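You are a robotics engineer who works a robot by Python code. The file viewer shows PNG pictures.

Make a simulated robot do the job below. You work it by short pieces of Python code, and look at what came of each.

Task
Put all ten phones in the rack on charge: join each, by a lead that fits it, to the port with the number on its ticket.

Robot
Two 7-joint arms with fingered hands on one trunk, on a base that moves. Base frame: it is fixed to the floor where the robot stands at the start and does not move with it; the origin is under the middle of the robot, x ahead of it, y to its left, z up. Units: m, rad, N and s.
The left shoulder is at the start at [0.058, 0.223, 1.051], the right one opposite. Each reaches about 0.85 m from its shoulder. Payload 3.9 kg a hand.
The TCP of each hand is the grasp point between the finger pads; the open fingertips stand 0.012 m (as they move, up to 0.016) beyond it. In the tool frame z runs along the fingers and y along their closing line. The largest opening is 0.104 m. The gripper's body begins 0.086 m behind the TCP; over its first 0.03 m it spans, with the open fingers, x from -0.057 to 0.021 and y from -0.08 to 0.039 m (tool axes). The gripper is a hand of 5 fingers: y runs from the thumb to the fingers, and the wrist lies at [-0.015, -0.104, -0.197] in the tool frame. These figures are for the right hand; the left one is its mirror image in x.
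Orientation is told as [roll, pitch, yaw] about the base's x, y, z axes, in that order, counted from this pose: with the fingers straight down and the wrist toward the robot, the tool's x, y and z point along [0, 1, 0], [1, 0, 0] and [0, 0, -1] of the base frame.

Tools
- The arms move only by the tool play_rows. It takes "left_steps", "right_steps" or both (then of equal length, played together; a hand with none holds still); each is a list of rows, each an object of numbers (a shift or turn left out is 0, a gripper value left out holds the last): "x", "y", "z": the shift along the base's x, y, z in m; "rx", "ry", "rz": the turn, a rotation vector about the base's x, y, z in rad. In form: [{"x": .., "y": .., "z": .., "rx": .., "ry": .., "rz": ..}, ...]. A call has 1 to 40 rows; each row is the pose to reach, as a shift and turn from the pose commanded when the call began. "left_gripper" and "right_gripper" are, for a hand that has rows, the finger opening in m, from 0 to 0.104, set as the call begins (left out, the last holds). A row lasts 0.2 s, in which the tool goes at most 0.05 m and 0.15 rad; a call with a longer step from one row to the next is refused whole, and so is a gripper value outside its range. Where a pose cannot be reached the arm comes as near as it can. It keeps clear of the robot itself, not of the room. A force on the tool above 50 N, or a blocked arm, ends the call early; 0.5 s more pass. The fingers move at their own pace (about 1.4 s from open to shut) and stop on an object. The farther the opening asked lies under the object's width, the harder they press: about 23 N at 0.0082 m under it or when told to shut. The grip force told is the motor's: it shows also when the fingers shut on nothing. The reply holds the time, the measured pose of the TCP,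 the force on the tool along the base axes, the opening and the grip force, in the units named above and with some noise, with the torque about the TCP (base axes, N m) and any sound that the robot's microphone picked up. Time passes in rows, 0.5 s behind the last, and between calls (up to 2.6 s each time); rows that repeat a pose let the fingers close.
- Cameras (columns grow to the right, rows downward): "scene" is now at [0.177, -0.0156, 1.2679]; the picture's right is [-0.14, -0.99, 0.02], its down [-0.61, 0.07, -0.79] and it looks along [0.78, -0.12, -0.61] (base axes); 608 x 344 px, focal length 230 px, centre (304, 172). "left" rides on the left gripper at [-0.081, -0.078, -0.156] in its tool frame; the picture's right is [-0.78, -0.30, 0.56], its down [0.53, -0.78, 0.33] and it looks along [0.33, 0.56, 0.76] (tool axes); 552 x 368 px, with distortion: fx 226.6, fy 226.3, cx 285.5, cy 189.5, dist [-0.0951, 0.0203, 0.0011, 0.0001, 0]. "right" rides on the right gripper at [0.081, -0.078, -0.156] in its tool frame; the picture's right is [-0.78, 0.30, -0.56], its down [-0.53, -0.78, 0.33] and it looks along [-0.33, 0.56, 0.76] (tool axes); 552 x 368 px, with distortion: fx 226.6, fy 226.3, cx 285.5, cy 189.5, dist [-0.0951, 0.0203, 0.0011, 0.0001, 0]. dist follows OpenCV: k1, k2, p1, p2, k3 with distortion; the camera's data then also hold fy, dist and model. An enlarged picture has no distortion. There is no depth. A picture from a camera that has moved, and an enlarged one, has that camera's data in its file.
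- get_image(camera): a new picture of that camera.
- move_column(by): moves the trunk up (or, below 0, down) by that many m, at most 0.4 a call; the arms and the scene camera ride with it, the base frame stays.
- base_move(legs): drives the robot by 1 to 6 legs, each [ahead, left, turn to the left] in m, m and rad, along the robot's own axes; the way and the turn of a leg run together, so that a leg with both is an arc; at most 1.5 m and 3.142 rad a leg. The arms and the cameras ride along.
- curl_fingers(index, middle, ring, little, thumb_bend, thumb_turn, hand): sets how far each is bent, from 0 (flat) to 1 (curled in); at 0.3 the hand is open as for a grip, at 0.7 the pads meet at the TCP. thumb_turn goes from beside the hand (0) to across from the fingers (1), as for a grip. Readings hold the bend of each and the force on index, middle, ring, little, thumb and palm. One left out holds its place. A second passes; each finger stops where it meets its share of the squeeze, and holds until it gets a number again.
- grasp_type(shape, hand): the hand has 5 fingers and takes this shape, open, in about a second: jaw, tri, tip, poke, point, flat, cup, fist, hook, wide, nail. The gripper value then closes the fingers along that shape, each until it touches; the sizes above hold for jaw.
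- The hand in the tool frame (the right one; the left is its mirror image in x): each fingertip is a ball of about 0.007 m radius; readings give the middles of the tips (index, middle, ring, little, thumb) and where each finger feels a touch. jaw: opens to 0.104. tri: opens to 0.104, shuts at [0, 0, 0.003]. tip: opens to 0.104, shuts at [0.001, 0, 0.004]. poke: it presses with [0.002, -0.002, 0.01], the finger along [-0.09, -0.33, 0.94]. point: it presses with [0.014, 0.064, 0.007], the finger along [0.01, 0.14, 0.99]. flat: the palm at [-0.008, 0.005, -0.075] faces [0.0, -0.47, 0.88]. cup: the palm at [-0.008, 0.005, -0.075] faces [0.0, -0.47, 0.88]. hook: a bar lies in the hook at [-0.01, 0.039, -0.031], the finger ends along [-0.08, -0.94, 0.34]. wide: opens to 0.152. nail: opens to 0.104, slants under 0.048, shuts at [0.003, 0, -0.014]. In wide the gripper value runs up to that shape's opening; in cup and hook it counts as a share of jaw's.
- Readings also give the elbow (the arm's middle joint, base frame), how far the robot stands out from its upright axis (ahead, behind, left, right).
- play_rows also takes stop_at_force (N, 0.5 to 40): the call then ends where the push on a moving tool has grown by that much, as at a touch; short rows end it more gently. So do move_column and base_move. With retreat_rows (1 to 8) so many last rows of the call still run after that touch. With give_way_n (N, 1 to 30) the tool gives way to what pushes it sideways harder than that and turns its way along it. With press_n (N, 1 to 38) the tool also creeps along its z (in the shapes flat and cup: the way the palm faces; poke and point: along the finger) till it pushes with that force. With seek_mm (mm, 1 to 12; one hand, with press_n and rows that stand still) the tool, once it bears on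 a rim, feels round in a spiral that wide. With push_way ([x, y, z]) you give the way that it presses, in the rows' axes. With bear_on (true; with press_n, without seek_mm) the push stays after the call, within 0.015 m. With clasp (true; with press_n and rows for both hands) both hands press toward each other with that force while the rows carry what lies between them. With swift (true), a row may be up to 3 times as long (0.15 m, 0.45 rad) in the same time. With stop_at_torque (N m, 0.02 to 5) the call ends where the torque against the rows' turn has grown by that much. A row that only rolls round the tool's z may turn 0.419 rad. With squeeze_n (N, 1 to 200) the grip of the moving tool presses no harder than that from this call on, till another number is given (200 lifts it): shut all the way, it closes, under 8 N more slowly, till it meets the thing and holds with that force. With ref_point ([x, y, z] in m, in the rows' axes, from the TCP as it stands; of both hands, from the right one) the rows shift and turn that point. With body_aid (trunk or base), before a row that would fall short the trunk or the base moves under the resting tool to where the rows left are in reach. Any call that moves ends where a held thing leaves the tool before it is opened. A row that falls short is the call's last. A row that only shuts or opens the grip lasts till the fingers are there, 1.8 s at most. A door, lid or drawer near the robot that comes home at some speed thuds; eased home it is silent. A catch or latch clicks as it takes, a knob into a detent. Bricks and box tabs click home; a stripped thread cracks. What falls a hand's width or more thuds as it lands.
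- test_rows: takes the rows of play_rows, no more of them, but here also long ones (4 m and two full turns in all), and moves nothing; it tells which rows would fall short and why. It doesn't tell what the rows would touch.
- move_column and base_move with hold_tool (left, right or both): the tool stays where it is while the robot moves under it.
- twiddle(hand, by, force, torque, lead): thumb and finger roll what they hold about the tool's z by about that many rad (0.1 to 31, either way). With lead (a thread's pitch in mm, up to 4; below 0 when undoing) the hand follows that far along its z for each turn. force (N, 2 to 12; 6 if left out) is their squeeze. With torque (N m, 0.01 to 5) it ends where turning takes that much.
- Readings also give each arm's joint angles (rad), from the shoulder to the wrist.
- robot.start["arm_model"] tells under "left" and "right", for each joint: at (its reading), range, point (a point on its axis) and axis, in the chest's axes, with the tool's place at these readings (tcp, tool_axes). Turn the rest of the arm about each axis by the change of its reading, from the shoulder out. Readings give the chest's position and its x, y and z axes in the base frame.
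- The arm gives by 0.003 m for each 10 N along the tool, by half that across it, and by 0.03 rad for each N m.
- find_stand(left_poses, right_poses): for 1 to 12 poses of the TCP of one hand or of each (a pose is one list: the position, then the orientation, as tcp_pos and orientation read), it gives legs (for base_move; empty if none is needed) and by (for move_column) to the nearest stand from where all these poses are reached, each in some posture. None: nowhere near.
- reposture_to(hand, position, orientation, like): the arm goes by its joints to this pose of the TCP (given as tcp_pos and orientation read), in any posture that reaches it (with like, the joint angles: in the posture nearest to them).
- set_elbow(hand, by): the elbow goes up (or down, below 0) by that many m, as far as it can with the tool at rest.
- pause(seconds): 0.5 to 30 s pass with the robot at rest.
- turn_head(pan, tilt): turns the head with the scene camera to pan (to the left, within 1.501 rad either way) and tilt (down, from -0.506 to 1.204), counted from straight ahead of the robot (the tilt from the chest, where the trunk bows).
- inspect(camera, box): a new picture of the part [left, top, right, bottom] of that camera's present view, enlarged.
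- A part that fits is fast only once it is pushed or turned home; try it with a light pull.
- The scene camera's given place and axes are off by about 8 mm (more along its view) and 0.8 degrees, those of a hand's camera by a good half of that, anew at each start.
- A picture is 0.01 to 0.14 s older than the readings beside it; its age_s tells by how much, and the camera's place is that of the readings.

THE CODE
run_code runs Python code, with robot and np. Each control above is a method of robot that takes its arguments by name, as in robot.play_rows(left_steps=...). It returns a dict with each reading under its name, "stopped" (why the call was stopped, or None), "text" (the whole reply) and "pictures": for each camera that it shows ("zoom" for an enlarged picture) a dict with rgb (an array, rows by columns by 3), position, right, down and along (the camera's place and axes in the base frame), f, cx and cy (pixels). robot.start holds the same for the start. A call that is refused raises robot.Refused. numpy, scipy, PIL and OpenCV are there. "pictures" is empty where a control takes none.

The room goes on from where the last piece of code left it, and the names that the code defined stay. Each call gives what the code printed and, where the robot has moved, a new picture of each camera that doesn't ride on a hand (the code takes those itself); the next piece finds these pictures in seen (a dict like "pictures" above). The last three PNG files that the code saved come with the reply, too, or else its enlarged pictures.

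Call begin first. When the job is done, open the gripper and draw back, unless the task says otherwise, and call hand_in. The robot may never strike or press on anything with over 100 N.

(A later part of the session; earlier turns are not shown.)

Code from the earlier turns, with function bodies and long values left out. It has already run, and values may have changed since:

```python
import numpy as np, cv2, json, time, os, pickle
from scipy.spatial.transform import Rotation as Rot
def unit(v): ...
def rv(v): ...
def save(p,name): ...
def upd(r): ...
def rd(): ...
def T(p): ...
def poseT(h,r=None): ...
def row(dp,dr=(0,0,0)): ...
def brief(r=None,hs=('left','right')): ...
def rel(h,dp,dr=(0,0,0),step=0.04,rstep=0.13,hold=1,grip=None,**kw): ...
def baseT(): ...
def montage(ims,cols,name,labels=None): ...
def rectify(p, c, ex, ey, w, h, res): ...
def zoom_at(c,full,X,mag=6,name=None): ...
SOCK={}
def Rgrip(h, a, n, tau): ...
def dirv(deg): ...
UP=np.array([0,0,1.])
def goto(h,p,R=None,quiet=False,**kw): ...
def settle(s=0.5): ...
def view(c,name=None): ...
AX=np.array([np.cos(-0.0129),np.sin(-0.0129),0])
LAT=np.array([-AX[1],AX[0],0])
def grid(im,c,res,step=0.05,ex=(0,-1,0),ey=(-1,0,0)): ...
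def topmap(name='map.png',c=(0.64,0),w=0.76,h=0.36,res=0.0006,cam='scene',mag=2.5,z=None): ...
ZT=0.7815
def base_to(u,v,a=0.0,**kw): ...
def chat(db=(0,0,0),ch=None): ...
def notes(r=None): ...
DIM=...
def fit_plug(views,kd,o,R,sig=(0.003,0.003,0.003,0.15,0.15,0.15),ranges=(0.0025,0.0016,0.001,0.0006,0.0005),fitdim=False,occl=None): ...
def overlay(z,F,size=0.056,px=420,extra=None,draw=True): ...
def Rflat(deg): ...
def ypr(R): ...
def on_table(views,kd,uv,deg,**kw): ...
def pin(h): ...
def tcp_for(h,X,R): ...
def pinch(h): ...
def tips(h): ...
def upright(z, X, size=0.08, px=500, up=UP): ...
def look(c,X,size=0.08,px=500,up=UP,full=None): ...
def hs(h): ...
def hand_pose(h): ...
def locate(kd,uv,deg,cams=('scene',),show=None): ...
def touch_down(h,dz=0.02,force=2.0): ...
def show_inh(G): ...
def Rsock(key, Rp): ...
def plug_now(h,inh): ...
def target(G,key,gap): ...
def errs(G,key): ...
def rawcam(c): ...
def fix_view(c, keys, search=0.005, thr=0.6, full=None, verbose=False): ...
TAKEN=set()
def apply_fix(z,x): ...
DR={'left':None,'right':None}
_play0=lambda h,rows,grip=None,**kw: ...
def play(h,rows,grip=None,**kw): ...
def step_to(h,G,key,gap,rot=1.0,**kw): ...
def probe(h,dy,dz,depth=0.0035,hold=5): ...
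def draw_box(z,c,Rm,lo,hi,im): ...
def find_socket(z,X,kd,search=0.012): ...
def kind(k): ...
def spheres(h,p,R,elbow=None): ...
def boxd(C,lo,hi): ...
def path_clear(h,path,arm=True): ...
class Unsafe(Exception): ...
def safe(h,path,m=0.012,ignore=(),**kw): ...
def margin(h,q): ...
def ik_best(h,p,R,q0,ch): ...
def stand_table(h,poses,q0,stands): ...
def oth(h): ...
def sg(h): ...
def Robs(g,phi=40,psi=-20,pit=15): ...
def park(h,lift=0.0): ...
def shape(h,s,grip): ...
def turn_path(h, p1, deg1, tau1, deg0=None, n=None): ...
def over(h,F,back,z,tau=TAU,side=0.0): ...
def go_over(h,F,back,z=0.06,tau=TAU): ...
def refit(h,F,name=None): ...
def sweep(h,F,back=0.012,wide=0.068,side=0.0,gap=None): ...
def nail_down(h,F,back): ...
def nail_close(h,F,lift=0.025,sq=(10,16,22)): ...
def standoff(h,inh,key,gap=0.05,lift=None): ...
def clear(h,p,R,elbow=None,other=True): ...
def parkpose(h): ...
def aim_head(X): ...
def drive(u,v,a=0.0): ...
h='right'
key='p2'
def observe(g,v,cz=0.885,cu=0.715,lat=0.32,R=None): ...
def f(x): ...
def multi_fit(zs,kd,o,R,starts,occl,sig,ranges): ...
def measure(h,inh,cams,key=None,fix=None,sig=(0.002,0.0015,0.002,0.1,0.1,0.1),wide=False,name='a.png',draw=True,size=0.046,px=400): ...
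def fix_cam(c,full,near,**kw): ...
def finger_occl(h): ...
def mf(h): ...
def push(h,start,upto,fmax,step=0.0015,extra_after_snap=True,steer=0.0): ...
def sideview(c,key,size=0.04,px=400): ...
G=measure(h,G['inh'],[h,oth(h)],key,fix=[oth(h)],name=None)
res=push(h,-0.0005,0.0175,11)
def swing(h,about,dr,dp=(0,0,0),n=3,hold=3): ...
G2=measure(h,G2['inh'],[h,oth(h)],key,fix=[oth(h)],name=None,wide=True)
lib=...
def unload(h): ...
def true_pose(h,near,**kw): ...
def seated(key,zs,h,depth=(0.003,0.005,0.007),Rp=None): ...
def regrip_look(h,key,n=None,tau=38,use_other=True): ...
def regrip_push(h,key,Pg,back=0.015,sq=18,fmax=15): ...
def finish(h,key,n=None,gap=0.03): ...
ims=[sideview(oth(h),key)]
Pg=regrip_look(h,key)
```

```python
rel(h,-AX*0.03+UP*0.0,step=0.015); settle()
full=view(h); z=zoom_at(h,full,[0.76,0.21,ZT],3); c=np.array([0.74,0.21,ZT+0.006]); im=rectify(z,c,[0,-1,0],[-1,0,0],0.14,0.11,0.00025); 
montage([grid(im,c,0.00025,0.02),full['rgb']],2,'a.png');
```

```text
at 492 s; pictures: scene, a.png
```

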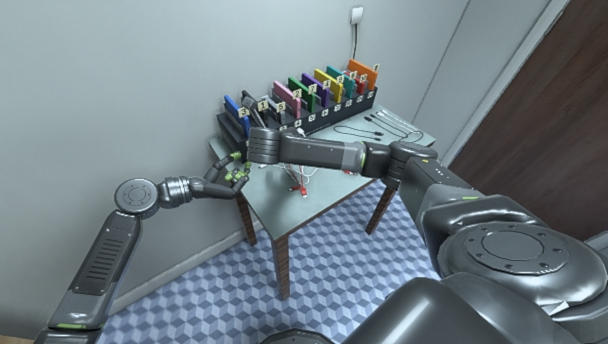

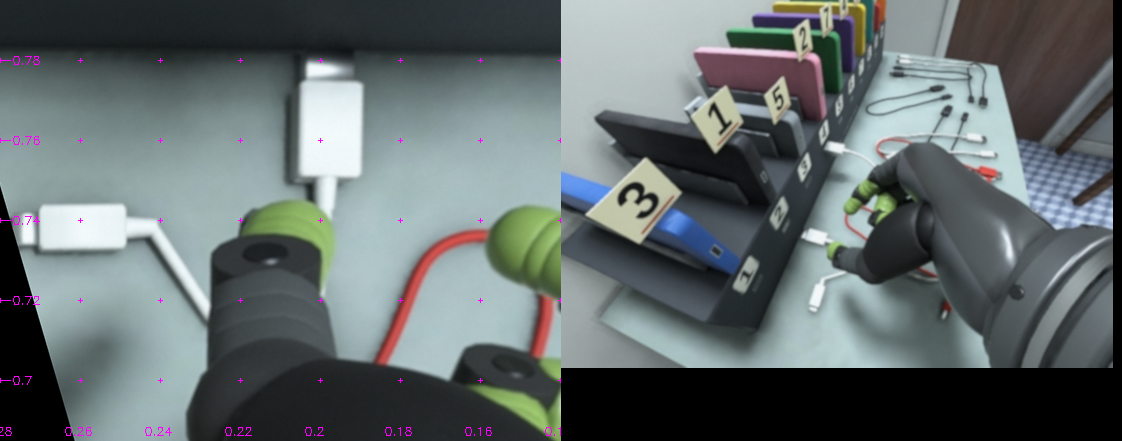

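```python
F=on_table([z],'A',(0.775,0.198),0); F['deg']=ypr(F['R'])[0]; print(F['o'],F['deg'],F['inl'])
t38=np.radians(38); shape(h,'tip',0.022); safe(h,[over(h,F,0.015,0.04,t38),over(h,F,0.015,0.021,t38)],m=0.003,step=0.015); touch_down(h,0.018); rel(h,[0,0,0.0007],hold=0)
play(h,[{}]*7,grip=0.0,squeeze_n=3); print(rd()[h+'_finger_gap'],rd()[h+'_finger forces'])
rel(h,[-0.06,0.008,0.0005],step=0.008,hold=1); print(rd()[h+'_finger_gap'],notes()); play(h,[{}]*6,grip=0.066); rel(h,[0,0,0.05],step=0.02)
full=view(h); z=zoom_at(h,full,[0.70,0.21,ZT],2); c=np.array([0.70,0.21,ZT+0.006]); im=rectify(z,c,[0,-1,0],[-1,0,0],0.2,0.14,0.0004); save(grid(im,c,0.0004,0.02),'a.png')
lib=r'''
def hframe(eps): 
    a=np.array([np.cos(np.radians(eps)),0,np.sin(np.radians(eps))]); return a
def Rside(h,eps,tau): return Rgrip(h,hframe(eps),[0,sg(h),0],np.radians(tau))
'''
open('lib28.py','w').write(lib); exec(lib)
ch=chat(np.array([0.16,0,0])-baseT())
for eps in (0,30,50):
  for u,zz in ((0.63,0.95),(0.68,0.95)):
    for v in (-0.15,0,0.15):
        out=[]
        for tau_ in (15,38):
            q,e=ik_best('right',np.array([u,v,zz]),Rside('right',eps,tau_),np.array([1.08,0.95,-0.82,1.8,1.62,-0.97,2.3]),ch); m=margin('right',q); out.append((q.round(1).tolist(),round(float(m.min()),2),round(float(e),3)))
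        print(eps,u,v,out)
```

```text
[0.7745 0.1976 0.7854] -0.2 [(102, 114)]
Traceback (most recent call last):
  File "code75", line 3, in <module>
    t38=np.radians(38); shape(h,'tip',0.022); safe(h,[over(h,F,0.015,0.04,t38),over(h,F,0.015,0.021,t38)],m=0.003,step=0.015); touch_down(h,0.018); rel(h,[0,0,0.0007],hold=0)
                                              ~~~~^^^^^^^^^^^^^^^^^^^^^^^^^^^^^^^^^^^^^^^^^^^^^^^^^^^^^^^^^^^^^^^^^^^^^^^^^^^
Unsafe: right too near: {'other': (0.005, 12)}
at 496 s; pictures: scene
```

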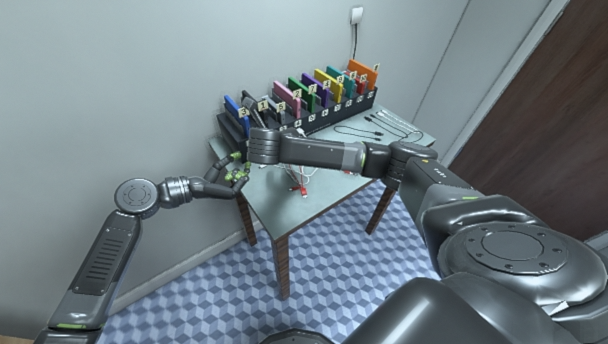

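```python
p0,R0_=poseT('left'); pp,Rp=parkpose('left'); safe('left',[(p0+[-0.02,0.1,0.02],R0_),(pp,Rp)],m=0.005)
safe(h,[over(h,F,0.015,0.04,t38),over(h,F,0.015,0.021,t38)],m=0.003,step=0.015); touch_down(h,0.018); rel(h,[0,0,0.0007],hold=0)
play(h,[{}]*7,grip=0.0,squeeze_n=3); print(rd()[h+'_finger_gap'],rd()[h+'_finger forces'])
rel(h,[-0.06,0.008,0.0005],step=0.008,hold=1); print(rd()[h+'_finger_gap'],notes()); play(h,[{}]*6,grip=0.066); rel(h,[0,0,0.05],step=0.02)
lib=r'''
def hframe(eps): 
    a=np.array([np.cos(np.radians(eps)),0,np.sin(np.radians(eps))]); return a
def Rside(h,eps,tau): return Rgrip(h,hframe(eps),[0,sg(h),0],np.radians(tau))
def handmap(h,c,name='a.png',w=0.2,hh=0.14,res=0.0004,mag=2):
    full=view(h); c=np.array([c[0],c[1],ZT+0.006]); z=zoom_at(h,full,c,mag); im=grid(rectify(z,c,[0,-1,0],[-1,0,0],w,hh,res),c,res,0.02)
    if name: save(im,name)
    return im
'''
open('lib28.py','w').write(lib); exec(lib)
handmap(h,(0.70,0.21))
ch=chat(np.array([0.16,0,0])-baseT())
for eps in (0,30,50):
  for u,zz in ((0.63,0.95),(0.68,0.95)):
    for v in (-0.15,0,0.15):
        out=[]
        for tau_ in (15,38):
            q,e=ik_best('right',np.array([u,v,zz]),Rside('right',eps,tau_),np.array([1.08,0.95,-0.82,1.8,1.62,-0.97,2.3]),ch); m=margin('right',q); out.append((q.round(1).tolist(),round(float(m.min()),2),round(float(e),3)))
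        print(eps,u,v,out)
```

```text
Traceback (most recent call last):
  File "code76", line 2, in <module>
    p0,R0_=poseT('left'); pp,Rp=parkpose('left'); safe('left',[(p0+[-0.02,0.1,0.02],R0_),(pp,Rp)],m=0.005)
                                                  ~~~~^^^^^^^^^^^^^^^^^^^^^^^^^^^^^^^^^^^^^^^^^^^^^^^^^^^^
Unsafe: left too near: {'room': (-0.027, 19)}
at 496 s; pictures: none, as the robot has not moved
```

```python
p0,R0_=poseT('left'); safe('left',[(p0+[-0.03,0.12,0.02],R0_)],m=0.005)
safe(h,[over(h,F,0.015,0.04,t38),over(h,F,0.015,0.021,t38)],m=0.003,step=0.015); touch_down(h,0.018); rel(h,[0,0,0.0007],hold=0)
play(h,[{}]*7,grip=0.0,squeeze_n=3); print(rd()[h+'_finger_gap'],rd()[h+'_finger forces'])
rel(h,[-0.06,0.008,0.0005],step=0.008,hold=1); print(rd()[h+'_finger_gap'],notes()); play(h,[{}]*6,grip=0.066); rel(h,[0,0,0.05],step=0.02)
lib=r'''
def hframe(eps): 
    a=np.array([np.cos(np.radians(eps)),0,np.sin(np.radians(eps))]); return a
def Rside(h,eps,tau): return Rgrip(h,hframe(eps),[0,sg(h),0],np.radians(tau))
def handmap(h,c,name='a.png',w=0.2,hh=0.14,res=0.0004,mag=2):
    full=view(h); c=np.array([c[0],c[1],ZT+0.006]); z=zoom_at(h,full,c,mag); im=grid(rectify(z,c,[0,-1,0],[-1,0,0],w,hh,res),c,res,0.02)
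    if name: save(im,name)
    return im
'''
open('lib28.py','w').write(lib); exec(lib)
handmap(h,(0.70,0.21))
ch=chat(np.array([0.16,0,0])-baseT())
for eps in (0,30,50):
  for u,zz in ((0.63,0.95),(0.68,0.95)):
    for v in (-0.15,0,0.15):
        out=[]
        for tau_ in (15,38):
            q,e=ik_best('right',np.array([u,v,zz]),Rside('right',eps,tau_),np.array([1.08,0.95,-0.82,1.8,1.62,-0.97,2.3]),ch); m=margin('right',q); out.append((q.round(1).tolist(),round(float(m.min()),2),round(float(e),3)))
        print(eps,u,v,out)
```

```text
0.0097 [3.7, 0.0, 0.1, 0.0, 3.0, 0.0]
0.0096 
0 0.63 -0.15 [([1.2, 1.2, -1.2, 1.9, 2.0, -0.8, 2.2], 0.62, 0.0), ([0.3, 0.5, -0.1, 2.2, 1.1, -1.4, 2.8], 0.2, 0.001)]
0 0.63 0 [([0.6, 0.3, -0.3, 2.0, 1.1, -1.5, 2.6], 0.4, 0.0), ([0.4, -0.1, -0.2, 2.2, 0.5, -1.7, 2.7], 0.26, 0.0)]
0 0.63 0.15 [([0.6, -0.1, -0.5, 1.8, 0.8, -1.5, 2.7], 0.31, 0.0), ([0.4, -0.3, -0.5, 1.9, 0.2, -1.5, 2.9], 0.07, 0.0)]
0 0.68 -0.15 [([1.1, 1.0, -1.1, 1.7, 2.0, -1.0, 2.2], 0.78, 0.0), ([0.5, 0.8, -0.4, 2.0, 1.2, -1.1, 2.9], 0.14, 0.001)]
0 0.68 0 [([0.8, 0.5, -0.6, 1.7, 1.3, -1.2, 2.6], 0.39, 0.0), ([0.5, -0.1, -0.2, 2.0, 0.5, -1.6, 2.7], 0.29, 0.0)]
0 0.68 0.15 [([0.8, -0.0, -0.6, 1.6, 0.9, -1.4, 2.7], 0.35, 0.0), ([0.5, -0.3, -0.5, 1.8, 0.3, -1.4, 2.9], 0.09, 0.0)]
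30 0.63 -0.15 [([1.0, 1.2, -1.3, 2.0, 2.0, -0.3, 1.8], 0.51, 0.0), ([0.1, 0.8, -0.3, 2.2, 1.0, -0.6, 2.6], 0.33, 0.0)]
30 0.63 0 [([0.7, 0.7, -0.8, 2.1, 1.0, -0.7, 2.6], 0.45, 0.0), ([0.2, 0.2, -0.4, 2.2, 0.5, -0.9, 2.6], 0.33, 0.0)]
30 0.63 0.15 [([0.6, 0.1, -0.8, 1.9, 0.6, -1.0, 2.6], 0.45, 0.0), ([0.2, -0.2, -0.7, 1.9, 0.0, -0.9, 2.7], 0.24, 0.0)]
30 0.68 -0.15 [([1.0, 1.1, -1.1, 1.8, 2.0, -0.5, 1.7], 0.69, 0.0), ([0.3, 0.8, -0.4, 2.0, 1.0, -0.5, 2.6], 0.45, 0.0)]
30 0.68 0 [([1.0, 0.7, -1.1, 1.9, 1.1, -0.5, 2.6], 0.45, 0.0), ([0.3, 0.2, -0.4, 2.0, 0.5, -0.9, 2.6], 0.45, 0.0)]
30 0.68 0.15 [([0.8, 0.2, -0.9, 1.7, 0.7, -0.9, 2.6], 0.45, 0.0), ([0.4, -0.2, -0.6, 1.8, 0.1, -0.8, 2.7], 0.25, 0.0)]
50 0.63 -0.15 [([0.7, 1.2, -1.0, 2.0, 2.4, -0.2, 1.0], 0.45, 0.0), ([0.8, 1.2, -1.4, 2.1, 1.7, 0.4, 1.8], 0.46, 0.0)]
50 0.63 0 [([0.7, 0.7, -1.0, 2.0, 0.6, -0.4, 2.6], 0.45, 0.0), ([0.2, 0.4, -0.6, 2.1, 0.3, -0.4, 2.6], 0.45, 0.0)]
50 0.63 0.15 [([0.6, 0.2, -0.9, 1.9, 0.3, -0.6, 2.6], 0.45, 0.0), ([0.2, -0.1, -0.7, 1.8, -0.1, -0.4, 2.6], 0.32, 0.0)]
50 0.68 -0.15 [([0.8, 1.1, -1.0, 1.8, 2.3, -0.3, 1.1], 0.57, 0.0), ([0.8, 1.1, -1.3, 1.9, 1.6, 0.3, 2.0], 0.62, 0.0)]
50 0.68 0 [([0.9, 0.7, -1.1, 1.9, 0.8, -0.3, 2.6], 0.45, 0.0), ([0.3, 0.4, -0.6, 1.9, 0.4, -0.3, 2.6], 0.45, 0.0)]
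50 0.68 0.15 [([0.8, 0.2, -1.0, 1.7, 0.4, -0.5, 2.6], 0.45, 0.0), ([0.4, -0.1, -0.7, 1.7, 0.0, -0.4, 2.6], 0.32, 0.0)]
at 513 s; pictures: scene, a.png
```

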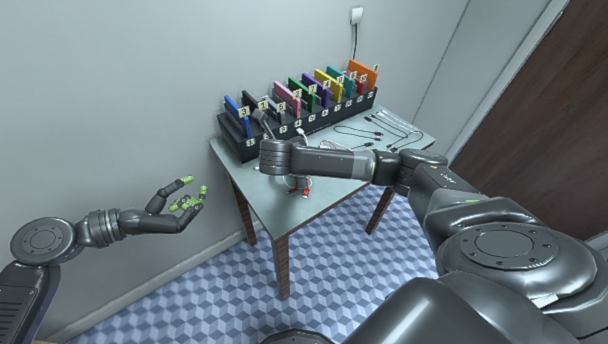

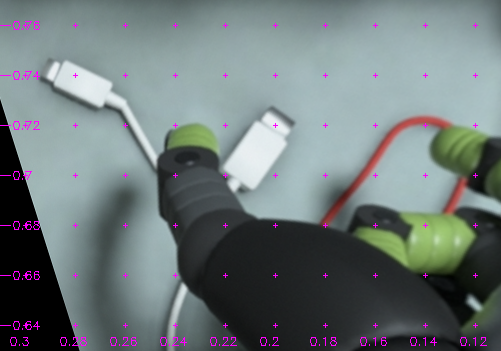

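```python
p0,R0_=poseT('right'); pp,Rp=parkpose('right'); safe('right',[(np.array([0.66,0.2,0.95]),Rgrip('right',dirv(40),UP,0.4)),(pp+[0,-0.1,0],Rp)])
p0,R0_=poseT('left'); safe('left',[(p0+[-0.03,0.1,0.08],R0_)])
drive(0.16,0.12); park('right'); park('left'); aim_head([0.7,0.15,0.8])
F=locate('A',(0.718,0.202),-33,show=None); h='left'
shape(h,'nail',0.022); go_over(h,F,0.0,0.05,0.0); F=refit(h,F); brief(hs=[h])
montage([overlay(F['zs'][0],F),handmap(h,F['o'],None)],2,'a.png');
```

```text
base [ 0.1571  0.1247 -0.0065]
A [0.7167 0.2014 0.7855] [-42.9   0.3   0.6] [(115, 123)]
refit [0.7187 0.2017 0.7852] -43.8 [(90, 103)] moved [ 2.   0.3 -0.3]
left p [0.7165 0.2022 0.8157] rpy [-0.004 -0.001  0.817] F [-1.1 -0.2  1.3] gap 0.0215 grip 0.0 q [1.306, 0.264, -1.468, 1.428, 0.646, -1.78, 1.923]
at 548 s; pictures: scene, a.png
```

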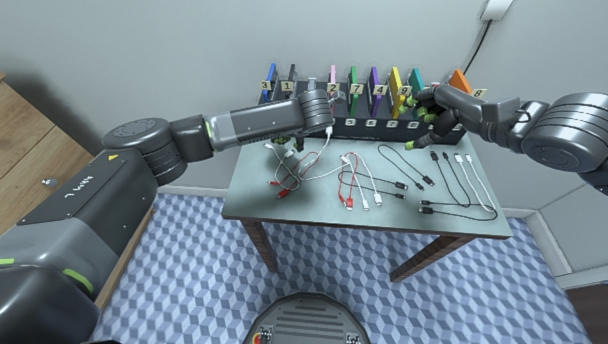

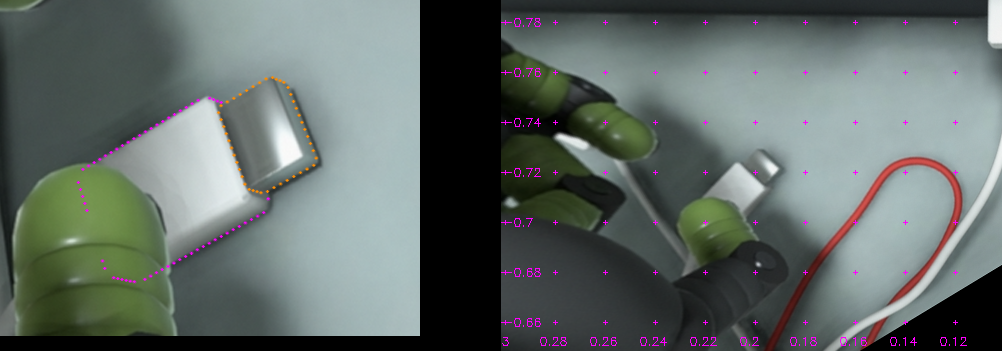

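```python
lib=r'''
def nail_down(h,F,back,tau=0.0):
    goto(h,*over(h,F,back,0.018,tau),hold=2)
    # line up by the hand's own camera
    z=zoom_at(h,view(h),F['o'],6); G=on_table([z],F['kd'],F['o'][:2],F['deg'],occl=finger_occl(h),ranges=(0.002,0.0012,0.0007)); G['deg']=ypr(G['R'])[0]
    i,n=G['inl'][0]
    if i>0.75*n and n>25:
        a,b=tips(h); d=G['o']-back*dirv(G['deg'])-(pinch(h)+(a+b)/2)/2; d[2]=0; print('line up',(d*1000).round(1),G['inl'],G['deg']); rel(h,d,hold=0); F=G
    else: print('no line-up',G['inl'])
    touch_down(h,0.016); a,b=tips(h); print('nails down, tips z %.1f %.1f'%((a[2]-ZT)*1000,(b[2]-ZT)*1000),rd().get(h+'_touch'))
    F['tipz']=(a[2]+b[2])/2-ZT; return F
def nail_close(h,F,back,hover=0.0025,lift=0.025,sq=(10,)):
    rel(h,[0,0,hover+0.0004],hold=1); play(h,[{}]*7,grip=0.0,squeeze_n=5); p0,R0h=hand_pose(h); print('closed',rd()[h+'_finger_gap'],rd()[h+'_finger forces'],rd().get(h+'_touch'))
    a=dirv(F['deg']); c=p0+R0h@pin(h); o=c+a*back; o[2]=c[2]-(0.007+hover-DIM[F['kd']][2]/2)
    inh=dict(o=(o-p0)@R0h,R=R0h.T@Rflat(F['deg']),kd=F['kd']); r=rd()
    for s in sq:
        if not r['stopped']: r=play(h,[{}]*4,squeeze_n=s)
    if not r['stopped']: r=rel(h,[0,0,lift],step=0.006,hold=2)
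    print('lifted',rd()[h+'_finger_gap'],rd()[h+'_finger forces'],rd().get(h+'_touch'),notes())
    if r['stopped'] or rd()[h+'_finger_gap']<0.001 or rd()[h+'_finger forces'][0]<3: raise Unsafe('lost the plug')
    return inh
'''
open('lib29.py','w').write(lib); exec(lib)
F=nail_down(h,F,0.001); ims=[look(h,F['o'],0.06,px=400,up=dirv(F['deg']))[0]]
inh=nail_close(h,F,0.001); G=measure(h,inh,[h],name=None,wide=True); ims+=G['ims']; montage(ims,2,'a.png');
```

```text
line up [ 0.7 -0.8  0. ] [(92, 105)] -43.5
nails down, tips z 5.7 6.4 [[-0.0058, 0.0139, -0.006], None, None, None, None]
closed 0.0111 [4.8, 0.0, 0.0, 0.1, 4.5, 0.1] [[0.0004, 0.0065, -0.0091], None, None, None, [-0.0033, -0.0092, -0.0121]]
lifted 0.0107 [8.2, 0.0, 0.0, 0.0, 8.2, 0.1] [[0.0002, 0.0075, -0.0078], None, None, None, [-0.0028, -0.0092, -0.0108]] 
plug shift [ 0.6 -1.3 -0.4] [-0.9  1.5 -5.1] [(71, 87)] pinch in plug [-1.9  1.1  5.9]
at 560 s; pictures: scene, a.png
```

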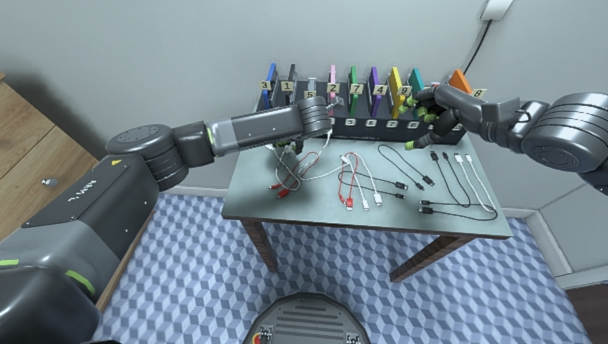

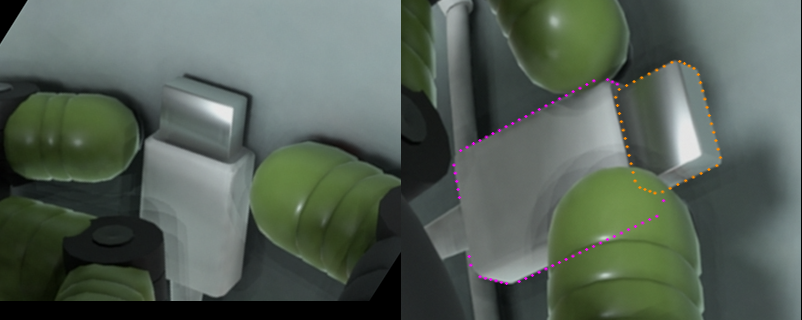

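```python
lib=r'''
EPS=30; TR=36
def present(g,inh,X,eps=EPS,via=None):
    a=hframe(eps); n=np.array([0,sg(g),0.]); Rp=np.array([a,np.cross(n,a),n]).T; Rh=Rp@inh['R'].T; p=np.array(X)-Rh@inh['o']
    p0,R0_=poseT(g); up=p0+UP*0.05; up[0]=min(up[0],0.69); path=[(up,R0_)] if p0[2]<0.87 else []
    y=R0_[:,1]*sg(g); d=(np.degrees(np.arctan2(y[1],y[0]))-90+180)%360-180
    if p0[2]<0.95 and abs(y[2])<0.5 and (abs(d)>100): path.append(((up+p)/2+UP*0.02,Rgrip(g,dirv(-sg(g)*85),UP,0.1)))
    safe(g,path+(via or [])+[(p,Rh)],step=0.025,rstep=0.11,hold=2,m=0.004); DR[g]=None
    if rd()[g+'_finger forces'][0]<2: raise Unsafe('lost the plug')
def recv_pose(r,o,Rp,back,off):
    n=-Rp[:,2]; R=Rgrip(r,Rp[:,0],n,np.radians(TR)); return tcp_for(r,o-back*Rp[:,0]+off*n,R),R
def both_occl():
    a=finger_occl('left'); b=finger_occl('right'); return lambda z,X:a(z,X)|b(z,X)
def fixed_pose(h,near,**kw):
    full=view(h); x=fix_cam(h,full,near,**kw); cp=full['position']; p=cp+x[:3]+rv(x[3:])@(full['tcp']-cp); R=rv(x[3:])@full['Rtool']; DR[h]=(p,R,0.0); return p,R,full,x
def measure2(g,inh,scene=True,wide=True,name='a.png'):
    r=oth(g); pg,Rg,fg,xg=fixed_pose(g,poseT(g)[0]+[0.1,-sg(g)*0.05,-0.05]); o=pg+Rg@inh['o']; Rp=Rg@inh['R']; c=o-Rp[:,0]*0.006
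    pr,Rr,fr,xr=fixed_pose(r,poseT(r)[0]+[0.1,-sg(r)*0.05,-0.05]); zs=[apply_fix(zoom_at(g,fg,c,6),xg),apply_fix(zoom_at(r,fr,c,6),xr)]
    if scene: zs.append(zoom_at('scene',view('scene'),c,6))
    occl=both_occl(); d=unit(o-zs[0]['position']); o0,R0_=o,Rp
    G=fit_plug(zs[:1],inh['kd'],o,Rp,sig=(0.002,0.002,0.001,0.04,0.04,0.1),ranges=(0.002,0.0012,0.0008),occl=occl); o=G['o']-d*((G['o']-o)@d); Rp=G['R']
    G=multi_fit(zs,inh['kd'],o,Rp,[d*s*0.001 for s in((-3,-1.5,0,1.5,3) if wide else(-1,0,1))],occl,(0.002,0.0015,0.002,0.1,0.1,0.1),None)
    G['inh']=dict(o=(G['o']-pg)@Rg,R=Rg.T@G['R'],kd=inh['kd']); G['zs']=zs
    print('plug shift',((G['o']-o0)@R0_*1000).round(1),np.degrees(Rot.from_matrix(R0_.T@G['R']).as_rotvec()).round(1),G['inl'],'giver pinch',((pg+Rg@pin(g)-G['o'])@G['R']*1000).round(1),'receiver pinch',((pr+Rr@pin(r)-G['o'])@G['R']*1000).round(1))
    G['ims']=[overlay(z,G,0.055,px=360) for z in zs]
    if name: montage(G['ims'],3,name)
    return G
def dr_goto(h,p,R,**kw):
    p0,R0_,_=DR[h]; return rel(h,p-p0,Rot.from_matrix(R@R0_.T).as_rotvec(),**kw)
def meet(g,inh,back):
    r=oth(g); P=plug_now(g,inh); shape(r,'tip',DIM[inh['kd']][1]+0.014); p,R=recv_pose(r,P['o'],P['R'],back,0.045)
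    safe(r,[(p+[-0.01,sg(r)*0.06,0],R)],hold=0) if np.linalg.norm(poseT(r)[0]-p)>0.08 else None
    safe(r,[(p,R)],ignore=('other',),hold=2); aim_head(P['o'])
'''
open('lib30.py','w').write(lib); exec(lib)
inh=G['inh']; present('left',inh,[0.67,0.16,0.95]); meet('left',inh,0.019); brief()
G=measure2('left',inh); montage([view('left')['rgb'],view('right')['rgb']],2,'b.png');
```

```text
left p [0.668  0.1525 0.9479] rpy [-1.568  1.134  0.035] F [-0.1 -0.6 -0.5] gap 0.0102 grip 10.1 q [0.759, 0.616, -0.634, 1.796, 1.405, -1.087, 2.07]
right p [0.6537 0.1113 0.9407] rpy [2.199 1.04  0.003] F [-0.1  0.3 -0.6] gap 0.0298 grip 0.1 q [0.302, 0.353, -0.501, 2.089, 0.55, -0.794, 2.641]
  fix left [-0.5  0.5 -0.2  1.5 -0.9  0.9] n 5 worst 0.06
  fix right [-0.8 -0.9  0.2  0.1  0.2 -0.5] n 5 worst 0.05
plug shift [-1.8  0.7 -3. ] [-2.9 11.   1.1] [(38, 58), (64, 65), (78, 92)] giver pinch [-1.8  0.   8.7] receiver pinch [ -7.8   0.8 -47.4]
at 574 s; pictures: scene, a.png, b.png
```

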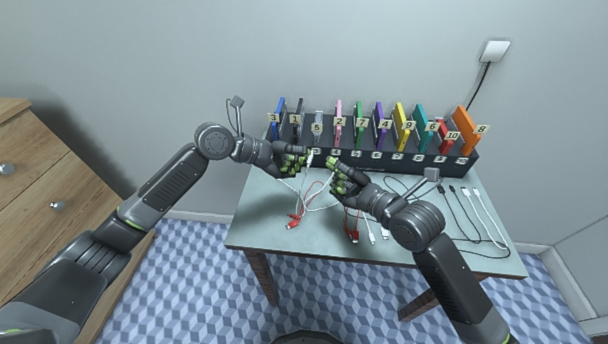

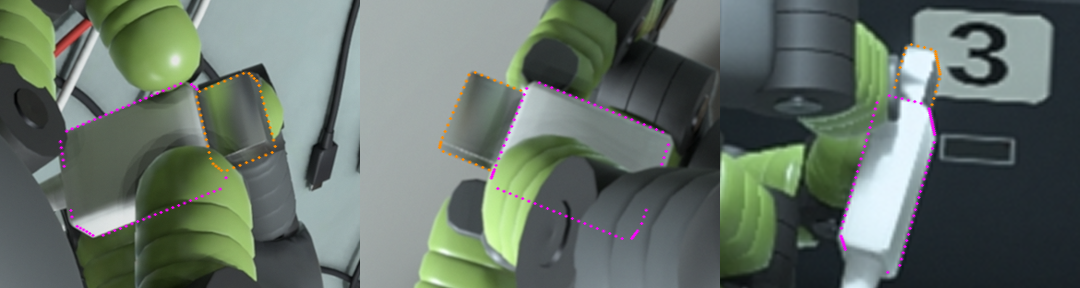

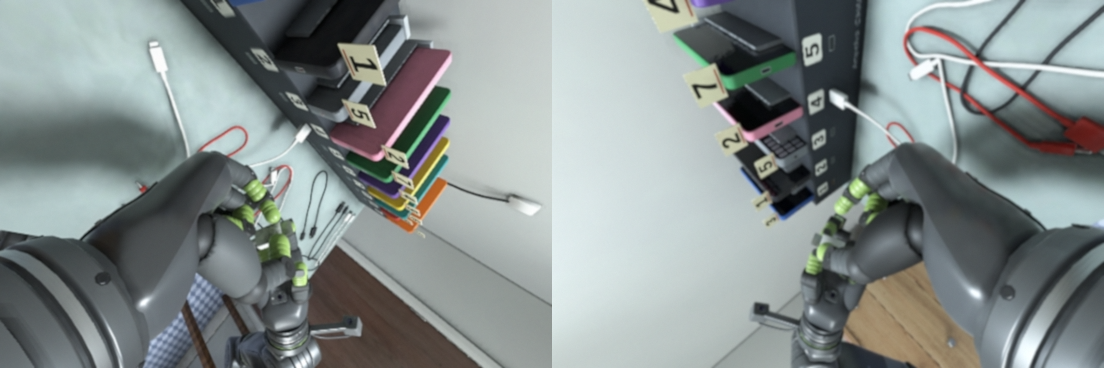

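```python
lib=r'''
def take(g,G,back):
    r=oth(g); p,R=recv_pose(r,G['o'],G['R'],back,0.018); dr_goto(r,p,R,step=0.012,hold=1)
    p,R=recv_pose(r,G['o'],G['R'],back,0.0); p0,R0_,_=DR[r]; res=rel(r,p-p0,step=0.004,hold=2)
    print('in place',mf(r).round(1),rd()[r+'_finger forces'],rd()[g+'_finger forces'],rd().get(r+'_touch'),notes())
    inh=dict(o=(G['o']-p)@R,R=R.T@G['R'],kd=G['kd'])
    play(r,[{}]*7,grip=0.0,squeeze_n=5); t=np.array(rd()[r+'_fingertips']); c=rd().get(r+'_touch')
    print('receiver closed',rd()[r+'_finger_gap'],rd()[r+'_finger forces'],mf(r).round(1),'contact-centre',[None if c is None or c[i] is None else ((np.array(c[i])-t[i])*1000).round(1).tolist() for i in(0,4)])
    return inh
def let_go(g,G,sq=(12,20)):
    r=oth(g); play(r,[{}]*3,squeeze_n=8); play(g,[{}]*4,grip=DIM[G['kd']][1]+0.012,squeeze_n=5); rel(g,G['R'][:,2]*0.012+G['R'][:,0]*0.008,step=0.006,hold=0); rel(g,G['R'][:,2]*0.07,step=0.025,hold=0)
    for s in sq: play(r,[{}]*4,squeeze_n=s)
    t=np.array(rd()[r+'_fingertips']); c=rd().get(r+'_touch')
    print('held',rd()[r+'_finger_gap'],rd()[r+'_finger forces'],'contact-centre',[None if c is None or c[i] is None else ((np.array(c[i])-t[i])*1000).round(1).tolist() for i in(0,4)],notes())
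    if rd()[r+'_finger forces'][0]<3: raise Unsafe('lost the plug')
'''
open('lib31.py','w').write(lib); exec(lib)
inh_r=take('left',G,0.0185); c=G['o']-G['R'][:,0]*0.01
montage([look(cam,c,0.07,px=420)[0] for cam in('left','right','scene')],3,'a.png');
```

```text
in place [ 0.1  0.3 -0. ] [0.0, 0.1, 0.0, 0.1, 0.0, 0.1] [8.4, 0.1, 0.0, 0.1, 8.3, 0.0] None 
receiver closed 0.0108 [4.4, 0.0, 0.0, 0.0, 5.3, 0.0] [-0.4  0.   0.5] contact-centre [[-0.9, -5.0, -0.2], [0.0, 3.9, -0.1]]
at 579 s; pictures: scene, a.png
```

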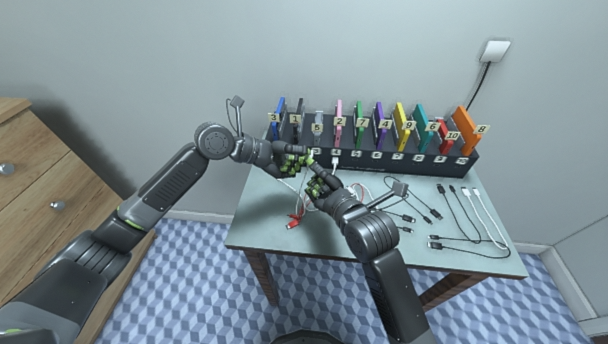

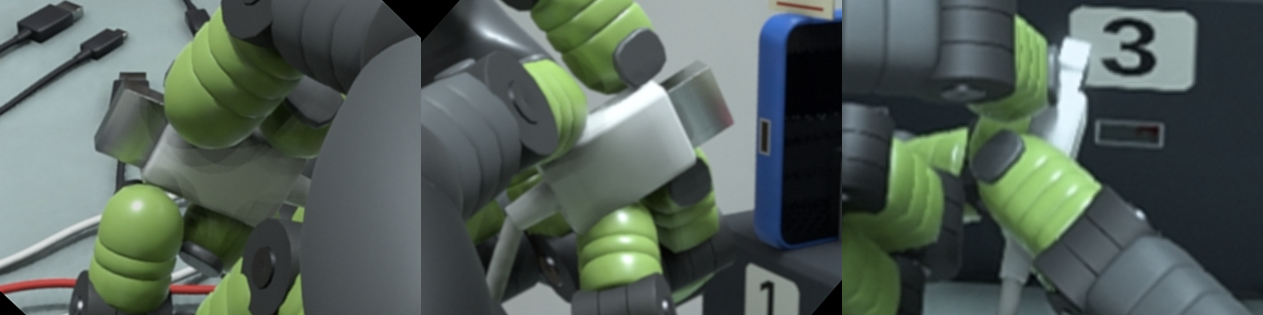

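```python
let_go('left',G); h='right'; inh=inh_r
p0,R0_=poseT('left'); safe('left',[(np.array([0.63,0.36,1.0]),parkpose('left')[1])],m=0.005)
lib=r'''
def drive(u,v,a=0.0,hold=None):
    for h,i in(('left',2),('right',3)):
        for k in range(3):
            if h!=hold and sg(h)*v+rd()['stands out'][i]>1.03 and T(rd()[h+'_elbow'])[2]>0.9: upd(robot.set_elbow(hand=h,by=-0.09))
    so=rd()['stands out']
    if (hold!='left' and v+so[2]>1.05) or (hold!='right' and v-so[3]<-1.05): raise Unsafe(f'stands out {so}')
    base_to(u,v,a,**({'hold_tool':hold} if hold else {})); DR.update(left=None,right=None); print('base',baseT(),notes())
'''
open('lib32.py','w').write(lib); exec(lib)
drive(0.15,0.5,hold='right'); brief(); key='p2'
p,R=standoff(h,inh,key,0.04); safe(h,[(p+[-0.02,0,0.05],R),(p,R)],step=0.02,rstep=0.1,hold=2); observe('left',SOCK[key][1],lat=0.33); brief()
G=measure(h,inh,[h,oth(h)],key,wide=True)
```

```text
held 0.0084 [19.7, 0.1, 0.0, 0.0, 19.5, 0.1] contact-centre [[0.2, -3.4, -0.2], [0.3, 5.4, -1.1]] 
base [ 0.1521  0.4959 -0.0055] 
left p [0.6206 0.7367 0.9993] rpy [-0.501 -0.301 -0.108] F [-0.2  0.3 -0.1] gap 0.0283 grip 0.2 q [0.483, 0.473, 0.243, 2.15, 1.007, -1.578, 0.342]
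right p [0.6511 0.1598 0.9395] rpy [ 2.299  1.076 -0.103] F [-0.1 -0.1 -0.3] gap 0.0081 grip 19.9 q [-0.117, 0.948, 0.136, 1.878, 1.758, -0.552, 1.929]
Traceback (most recent call last):
  File "code82", line 15, in <module>
    p,R=standoff(h,inh,key,0.04); safe(h,[(p+[-0.02,0,0.05],R),(p,R)],step=0.02,rstep=0.1,hold=2); observe('left',SOCK[key][1],lat=0.33); brief()
                                  ~~~~^^^^^^^^^^^^^^^^^^^^^^^^^^^^^^^^^^^^^^^^^^^^^^^^^^^^^^^^^^^
Unsafe: right too near: {'table': (-0.087, 12)}
at 600 s; pictures: scene
```

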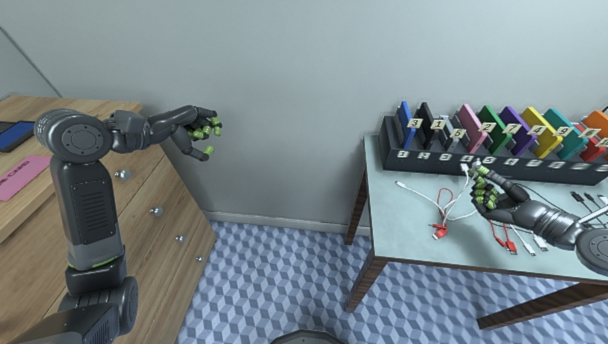

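```python
lib=r'''
def upframe(inh):
    if inh['R'][2,2]>0: inh=dict(inh,R=inh['R']@np.diag([1,-1,-1.]))
    return inh
'''
open('lib33.py','w').write(lib); exec(lib)
inh=upframe(inh_r)
p,R=standoff(h,inh,key,0.04); safe(h,[(p+[-0.02,0,0.05],R),(p,R)],step=0.02,rstep=0.1,hold=2); observe('left',SOCK[key][1],lat=0.33); brief()
G=measure(h,inh,[h,oth(h)],key,wide=True)
```

```text
left p [0.663  0.3602 0.9184] rpy [ 1.956  0.833 -2.506] F [ 0.4 -1.8  0.3] gap 0.0283 grip 0.1 q [0.78, 0.162, -0.717, 1.372, 1.695, -1.072, 2.717]
right p [0.715  0.2117 0.833 ] rpy [ 0.625  0.002 -1.586] F [ 0.3 -0.1 -0.1] gap 0.0092 grip 20.0 q [0.864, 0.614, -0.97, 1.744, 0.094, -1.859, 2.473]
  fix right [ 0.1 -0.5  0.9  0.1 -0.1 -0.6] n 5 worst 0.04
  fix left [ 1.6  0.2  0.2 -0.  -1.4 -0.7] n 5 worst 0.08
plug shift [ 0.9  1.3 -0.6] [1.5 0.9 1.2] [(80, 89), (88, 89)] pinch in plug [-19.5  -0.9   0.3]
  tip-socket mm (in,left,up) [-38.88   0.28  -1.32] rot deg (roll,pitch,yaw) [1.6 1.1 1. ]
at 612 s; pictures: scene, a.png
```

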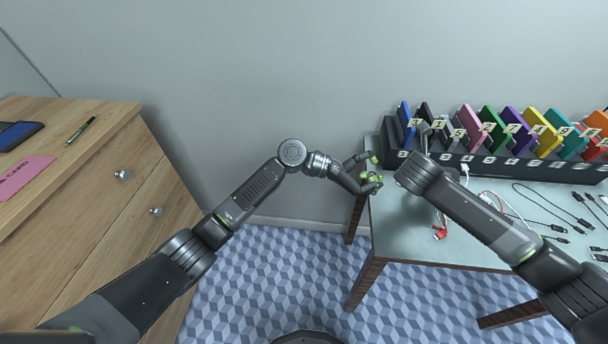

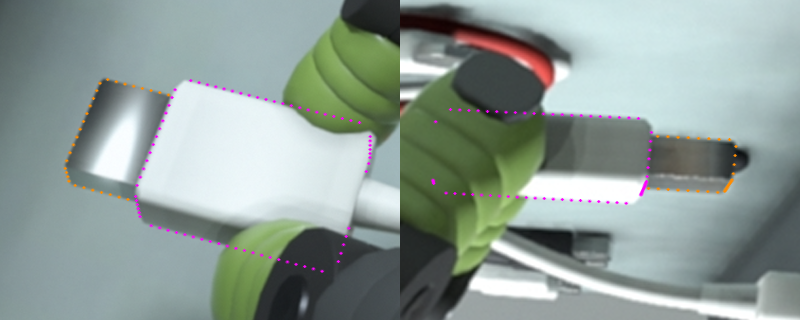

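```python
lib=r'''
def align(h,G,key,cams,tol=0.35,n=3,gap=0.0015):
    step_to(h,G,key,gap+0.001,rot=0.8)
    for i in range(n):
        G=measure(h,G['inh'],cams,key,name=None); e,w=G['err']
        if max(abs(e[1]),abs(e[2]))<tol and abs(w).max()<3: break
        step_to(h,G,key,gap,rot=0.6 if abs(w).max()>2.5 else 0.0)
    else: print('NOT SETTLED')
    return G
'''
open('lib34.py','w').write(lib); exec(lib)
G=align(h,G,key,[h,oth(h)]); ims=G['ims']
step_to(h,G,key,0.0005,rot=0.0,hold=1); res=push(h,-0.0005,0.02,13,steer=0.0001); print(res)
montage(ims+[sideview(oth(h),key),upright(zoom_at(h,view(h),SOCK[key]-AX*0.012,6),SOCK[key]-AX*0.012,0.05,400,up=AX)],4,'a.png');
```

```text
fix right [-0.8 -0.4  0.3  0.9 -0.7 -0. ] n 5 worst 0.06
  fix left [ 1.8 -0.1  0.1 -0.2 -1.3 -0.8] n 5 worst 0.09
plug shift [0.1 0.1 0.3] [-1.1 -1.8  0.2] [(70, 88), (71, 81)] pinch in plug [-19.5  -0.9   0.6]
  tip-socket mm (in,left,up) [-2.52  1.07  0.27] rot deg (roll,pitch,yaw) [-0.8 -1.6  0.4]
  fix right [ 1.3  0.8 -1.4  0.4 -0.2 -0.1] n 5 worst 0.01
  fix left [ 1.4  0.4  0.5  0.9 -1.8 -0.1] n 5 worst 0.07
plug shift [-0.1 -0.  -0.1] [ 0.3  0.7 -0.2] [(82, 86), (64, 78)] pinch in plug [-19.4  -1.    0.4]
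  tip-socket mm (in,left,up) [-1.23  0.13 -0.26] rot deg (roll,pitch,yaw) [-0.4 -0.9  0.2]
push  1.0:[-1.0, 0.0, -0.1]  2.5:[-2.1, -0.1, 0.0]  4.0:[-3.2, -0.1, 0.2]  5.5:[-5.0, -0.6, 0.3]  7.0:[-6.9, 0.0, 0.0]  8.5:[-8.5, -0.4, -0.2]  10.0:[-10.0, 0.1, -0.1]  11.5:[-11.5, -0.0, 0.0]  13.0:[-9.6, 1.8, 0.2] heard: snap
(0.012999999999999998, True, None)
at 625 s; pictures: scene, a.png
```

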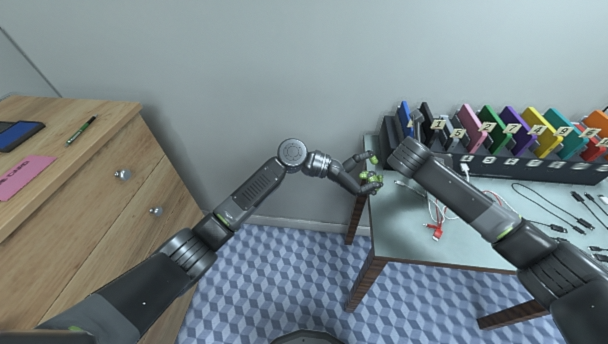

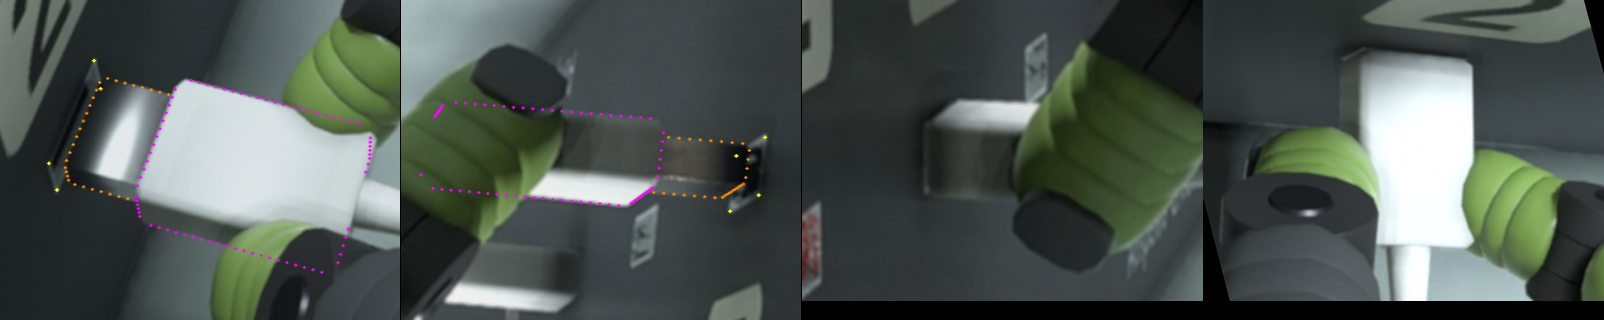

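```python
finish(h,key); ims=[sideview(oth(h),key)]
lib=r'''
def retreat(g):
    p0,R0_=poseT(g); safe(g,[(p0+[-0.03,sg(g)*0.09,0.03],R0_)],m=0.003,hold=0)
def park(h,dv=0.0,dz=0.0):
    p,R=poseT(h); path=[]
    if p[0]>0.69 or p[2]<0.9: p=np.array([min(p[0],0.69),p[1],max(p[2],0.91)]); path.append((p,R))
    pp,Rp=parkpose(h); pp=pp+[0,sg(h)*dv,dz]
    if Rot.from_matrix(Rp@R.T).magnitude()>2.2: path.append(((p+pp)/2,Rgrip(h,dirv(-sg(h)*90+np.degrees(baseT()[2])),UP,0.2)))
    safe(h,path+[(pp,Rp)],m=0.0)
def overview(v=None,name='map.png'):
    aim_head([0.66,baseT()[1]*0.3 if v is None else v,0.8]); return topmap(name,res=0.0007,c=(0.63,0),h=0.34)
'''
open('lib35.py','w').write(lib); exec(lib)
retreat('left'); park('right',0.15); p0,R0_=poseT('left'); safe('left',[(np.array([0.62,0.62,1.0]),parkpose('left')[1])],ignore=('room',)); print(rd()['stands out'])
drive(0.15,0.15); park('left',0.15,0.05); park('right',0.3,0.05); overview(); save(ims[0],'a.png')
```

```text
pushed 10.1 pull [ 2.3  0.  -0.1] 
[0.523, 0.393, 0.569, 0.616]
base [ 0.1536  0.1545 -0.0015]
at 654 s; pictures: scene, map.png, a.png
```

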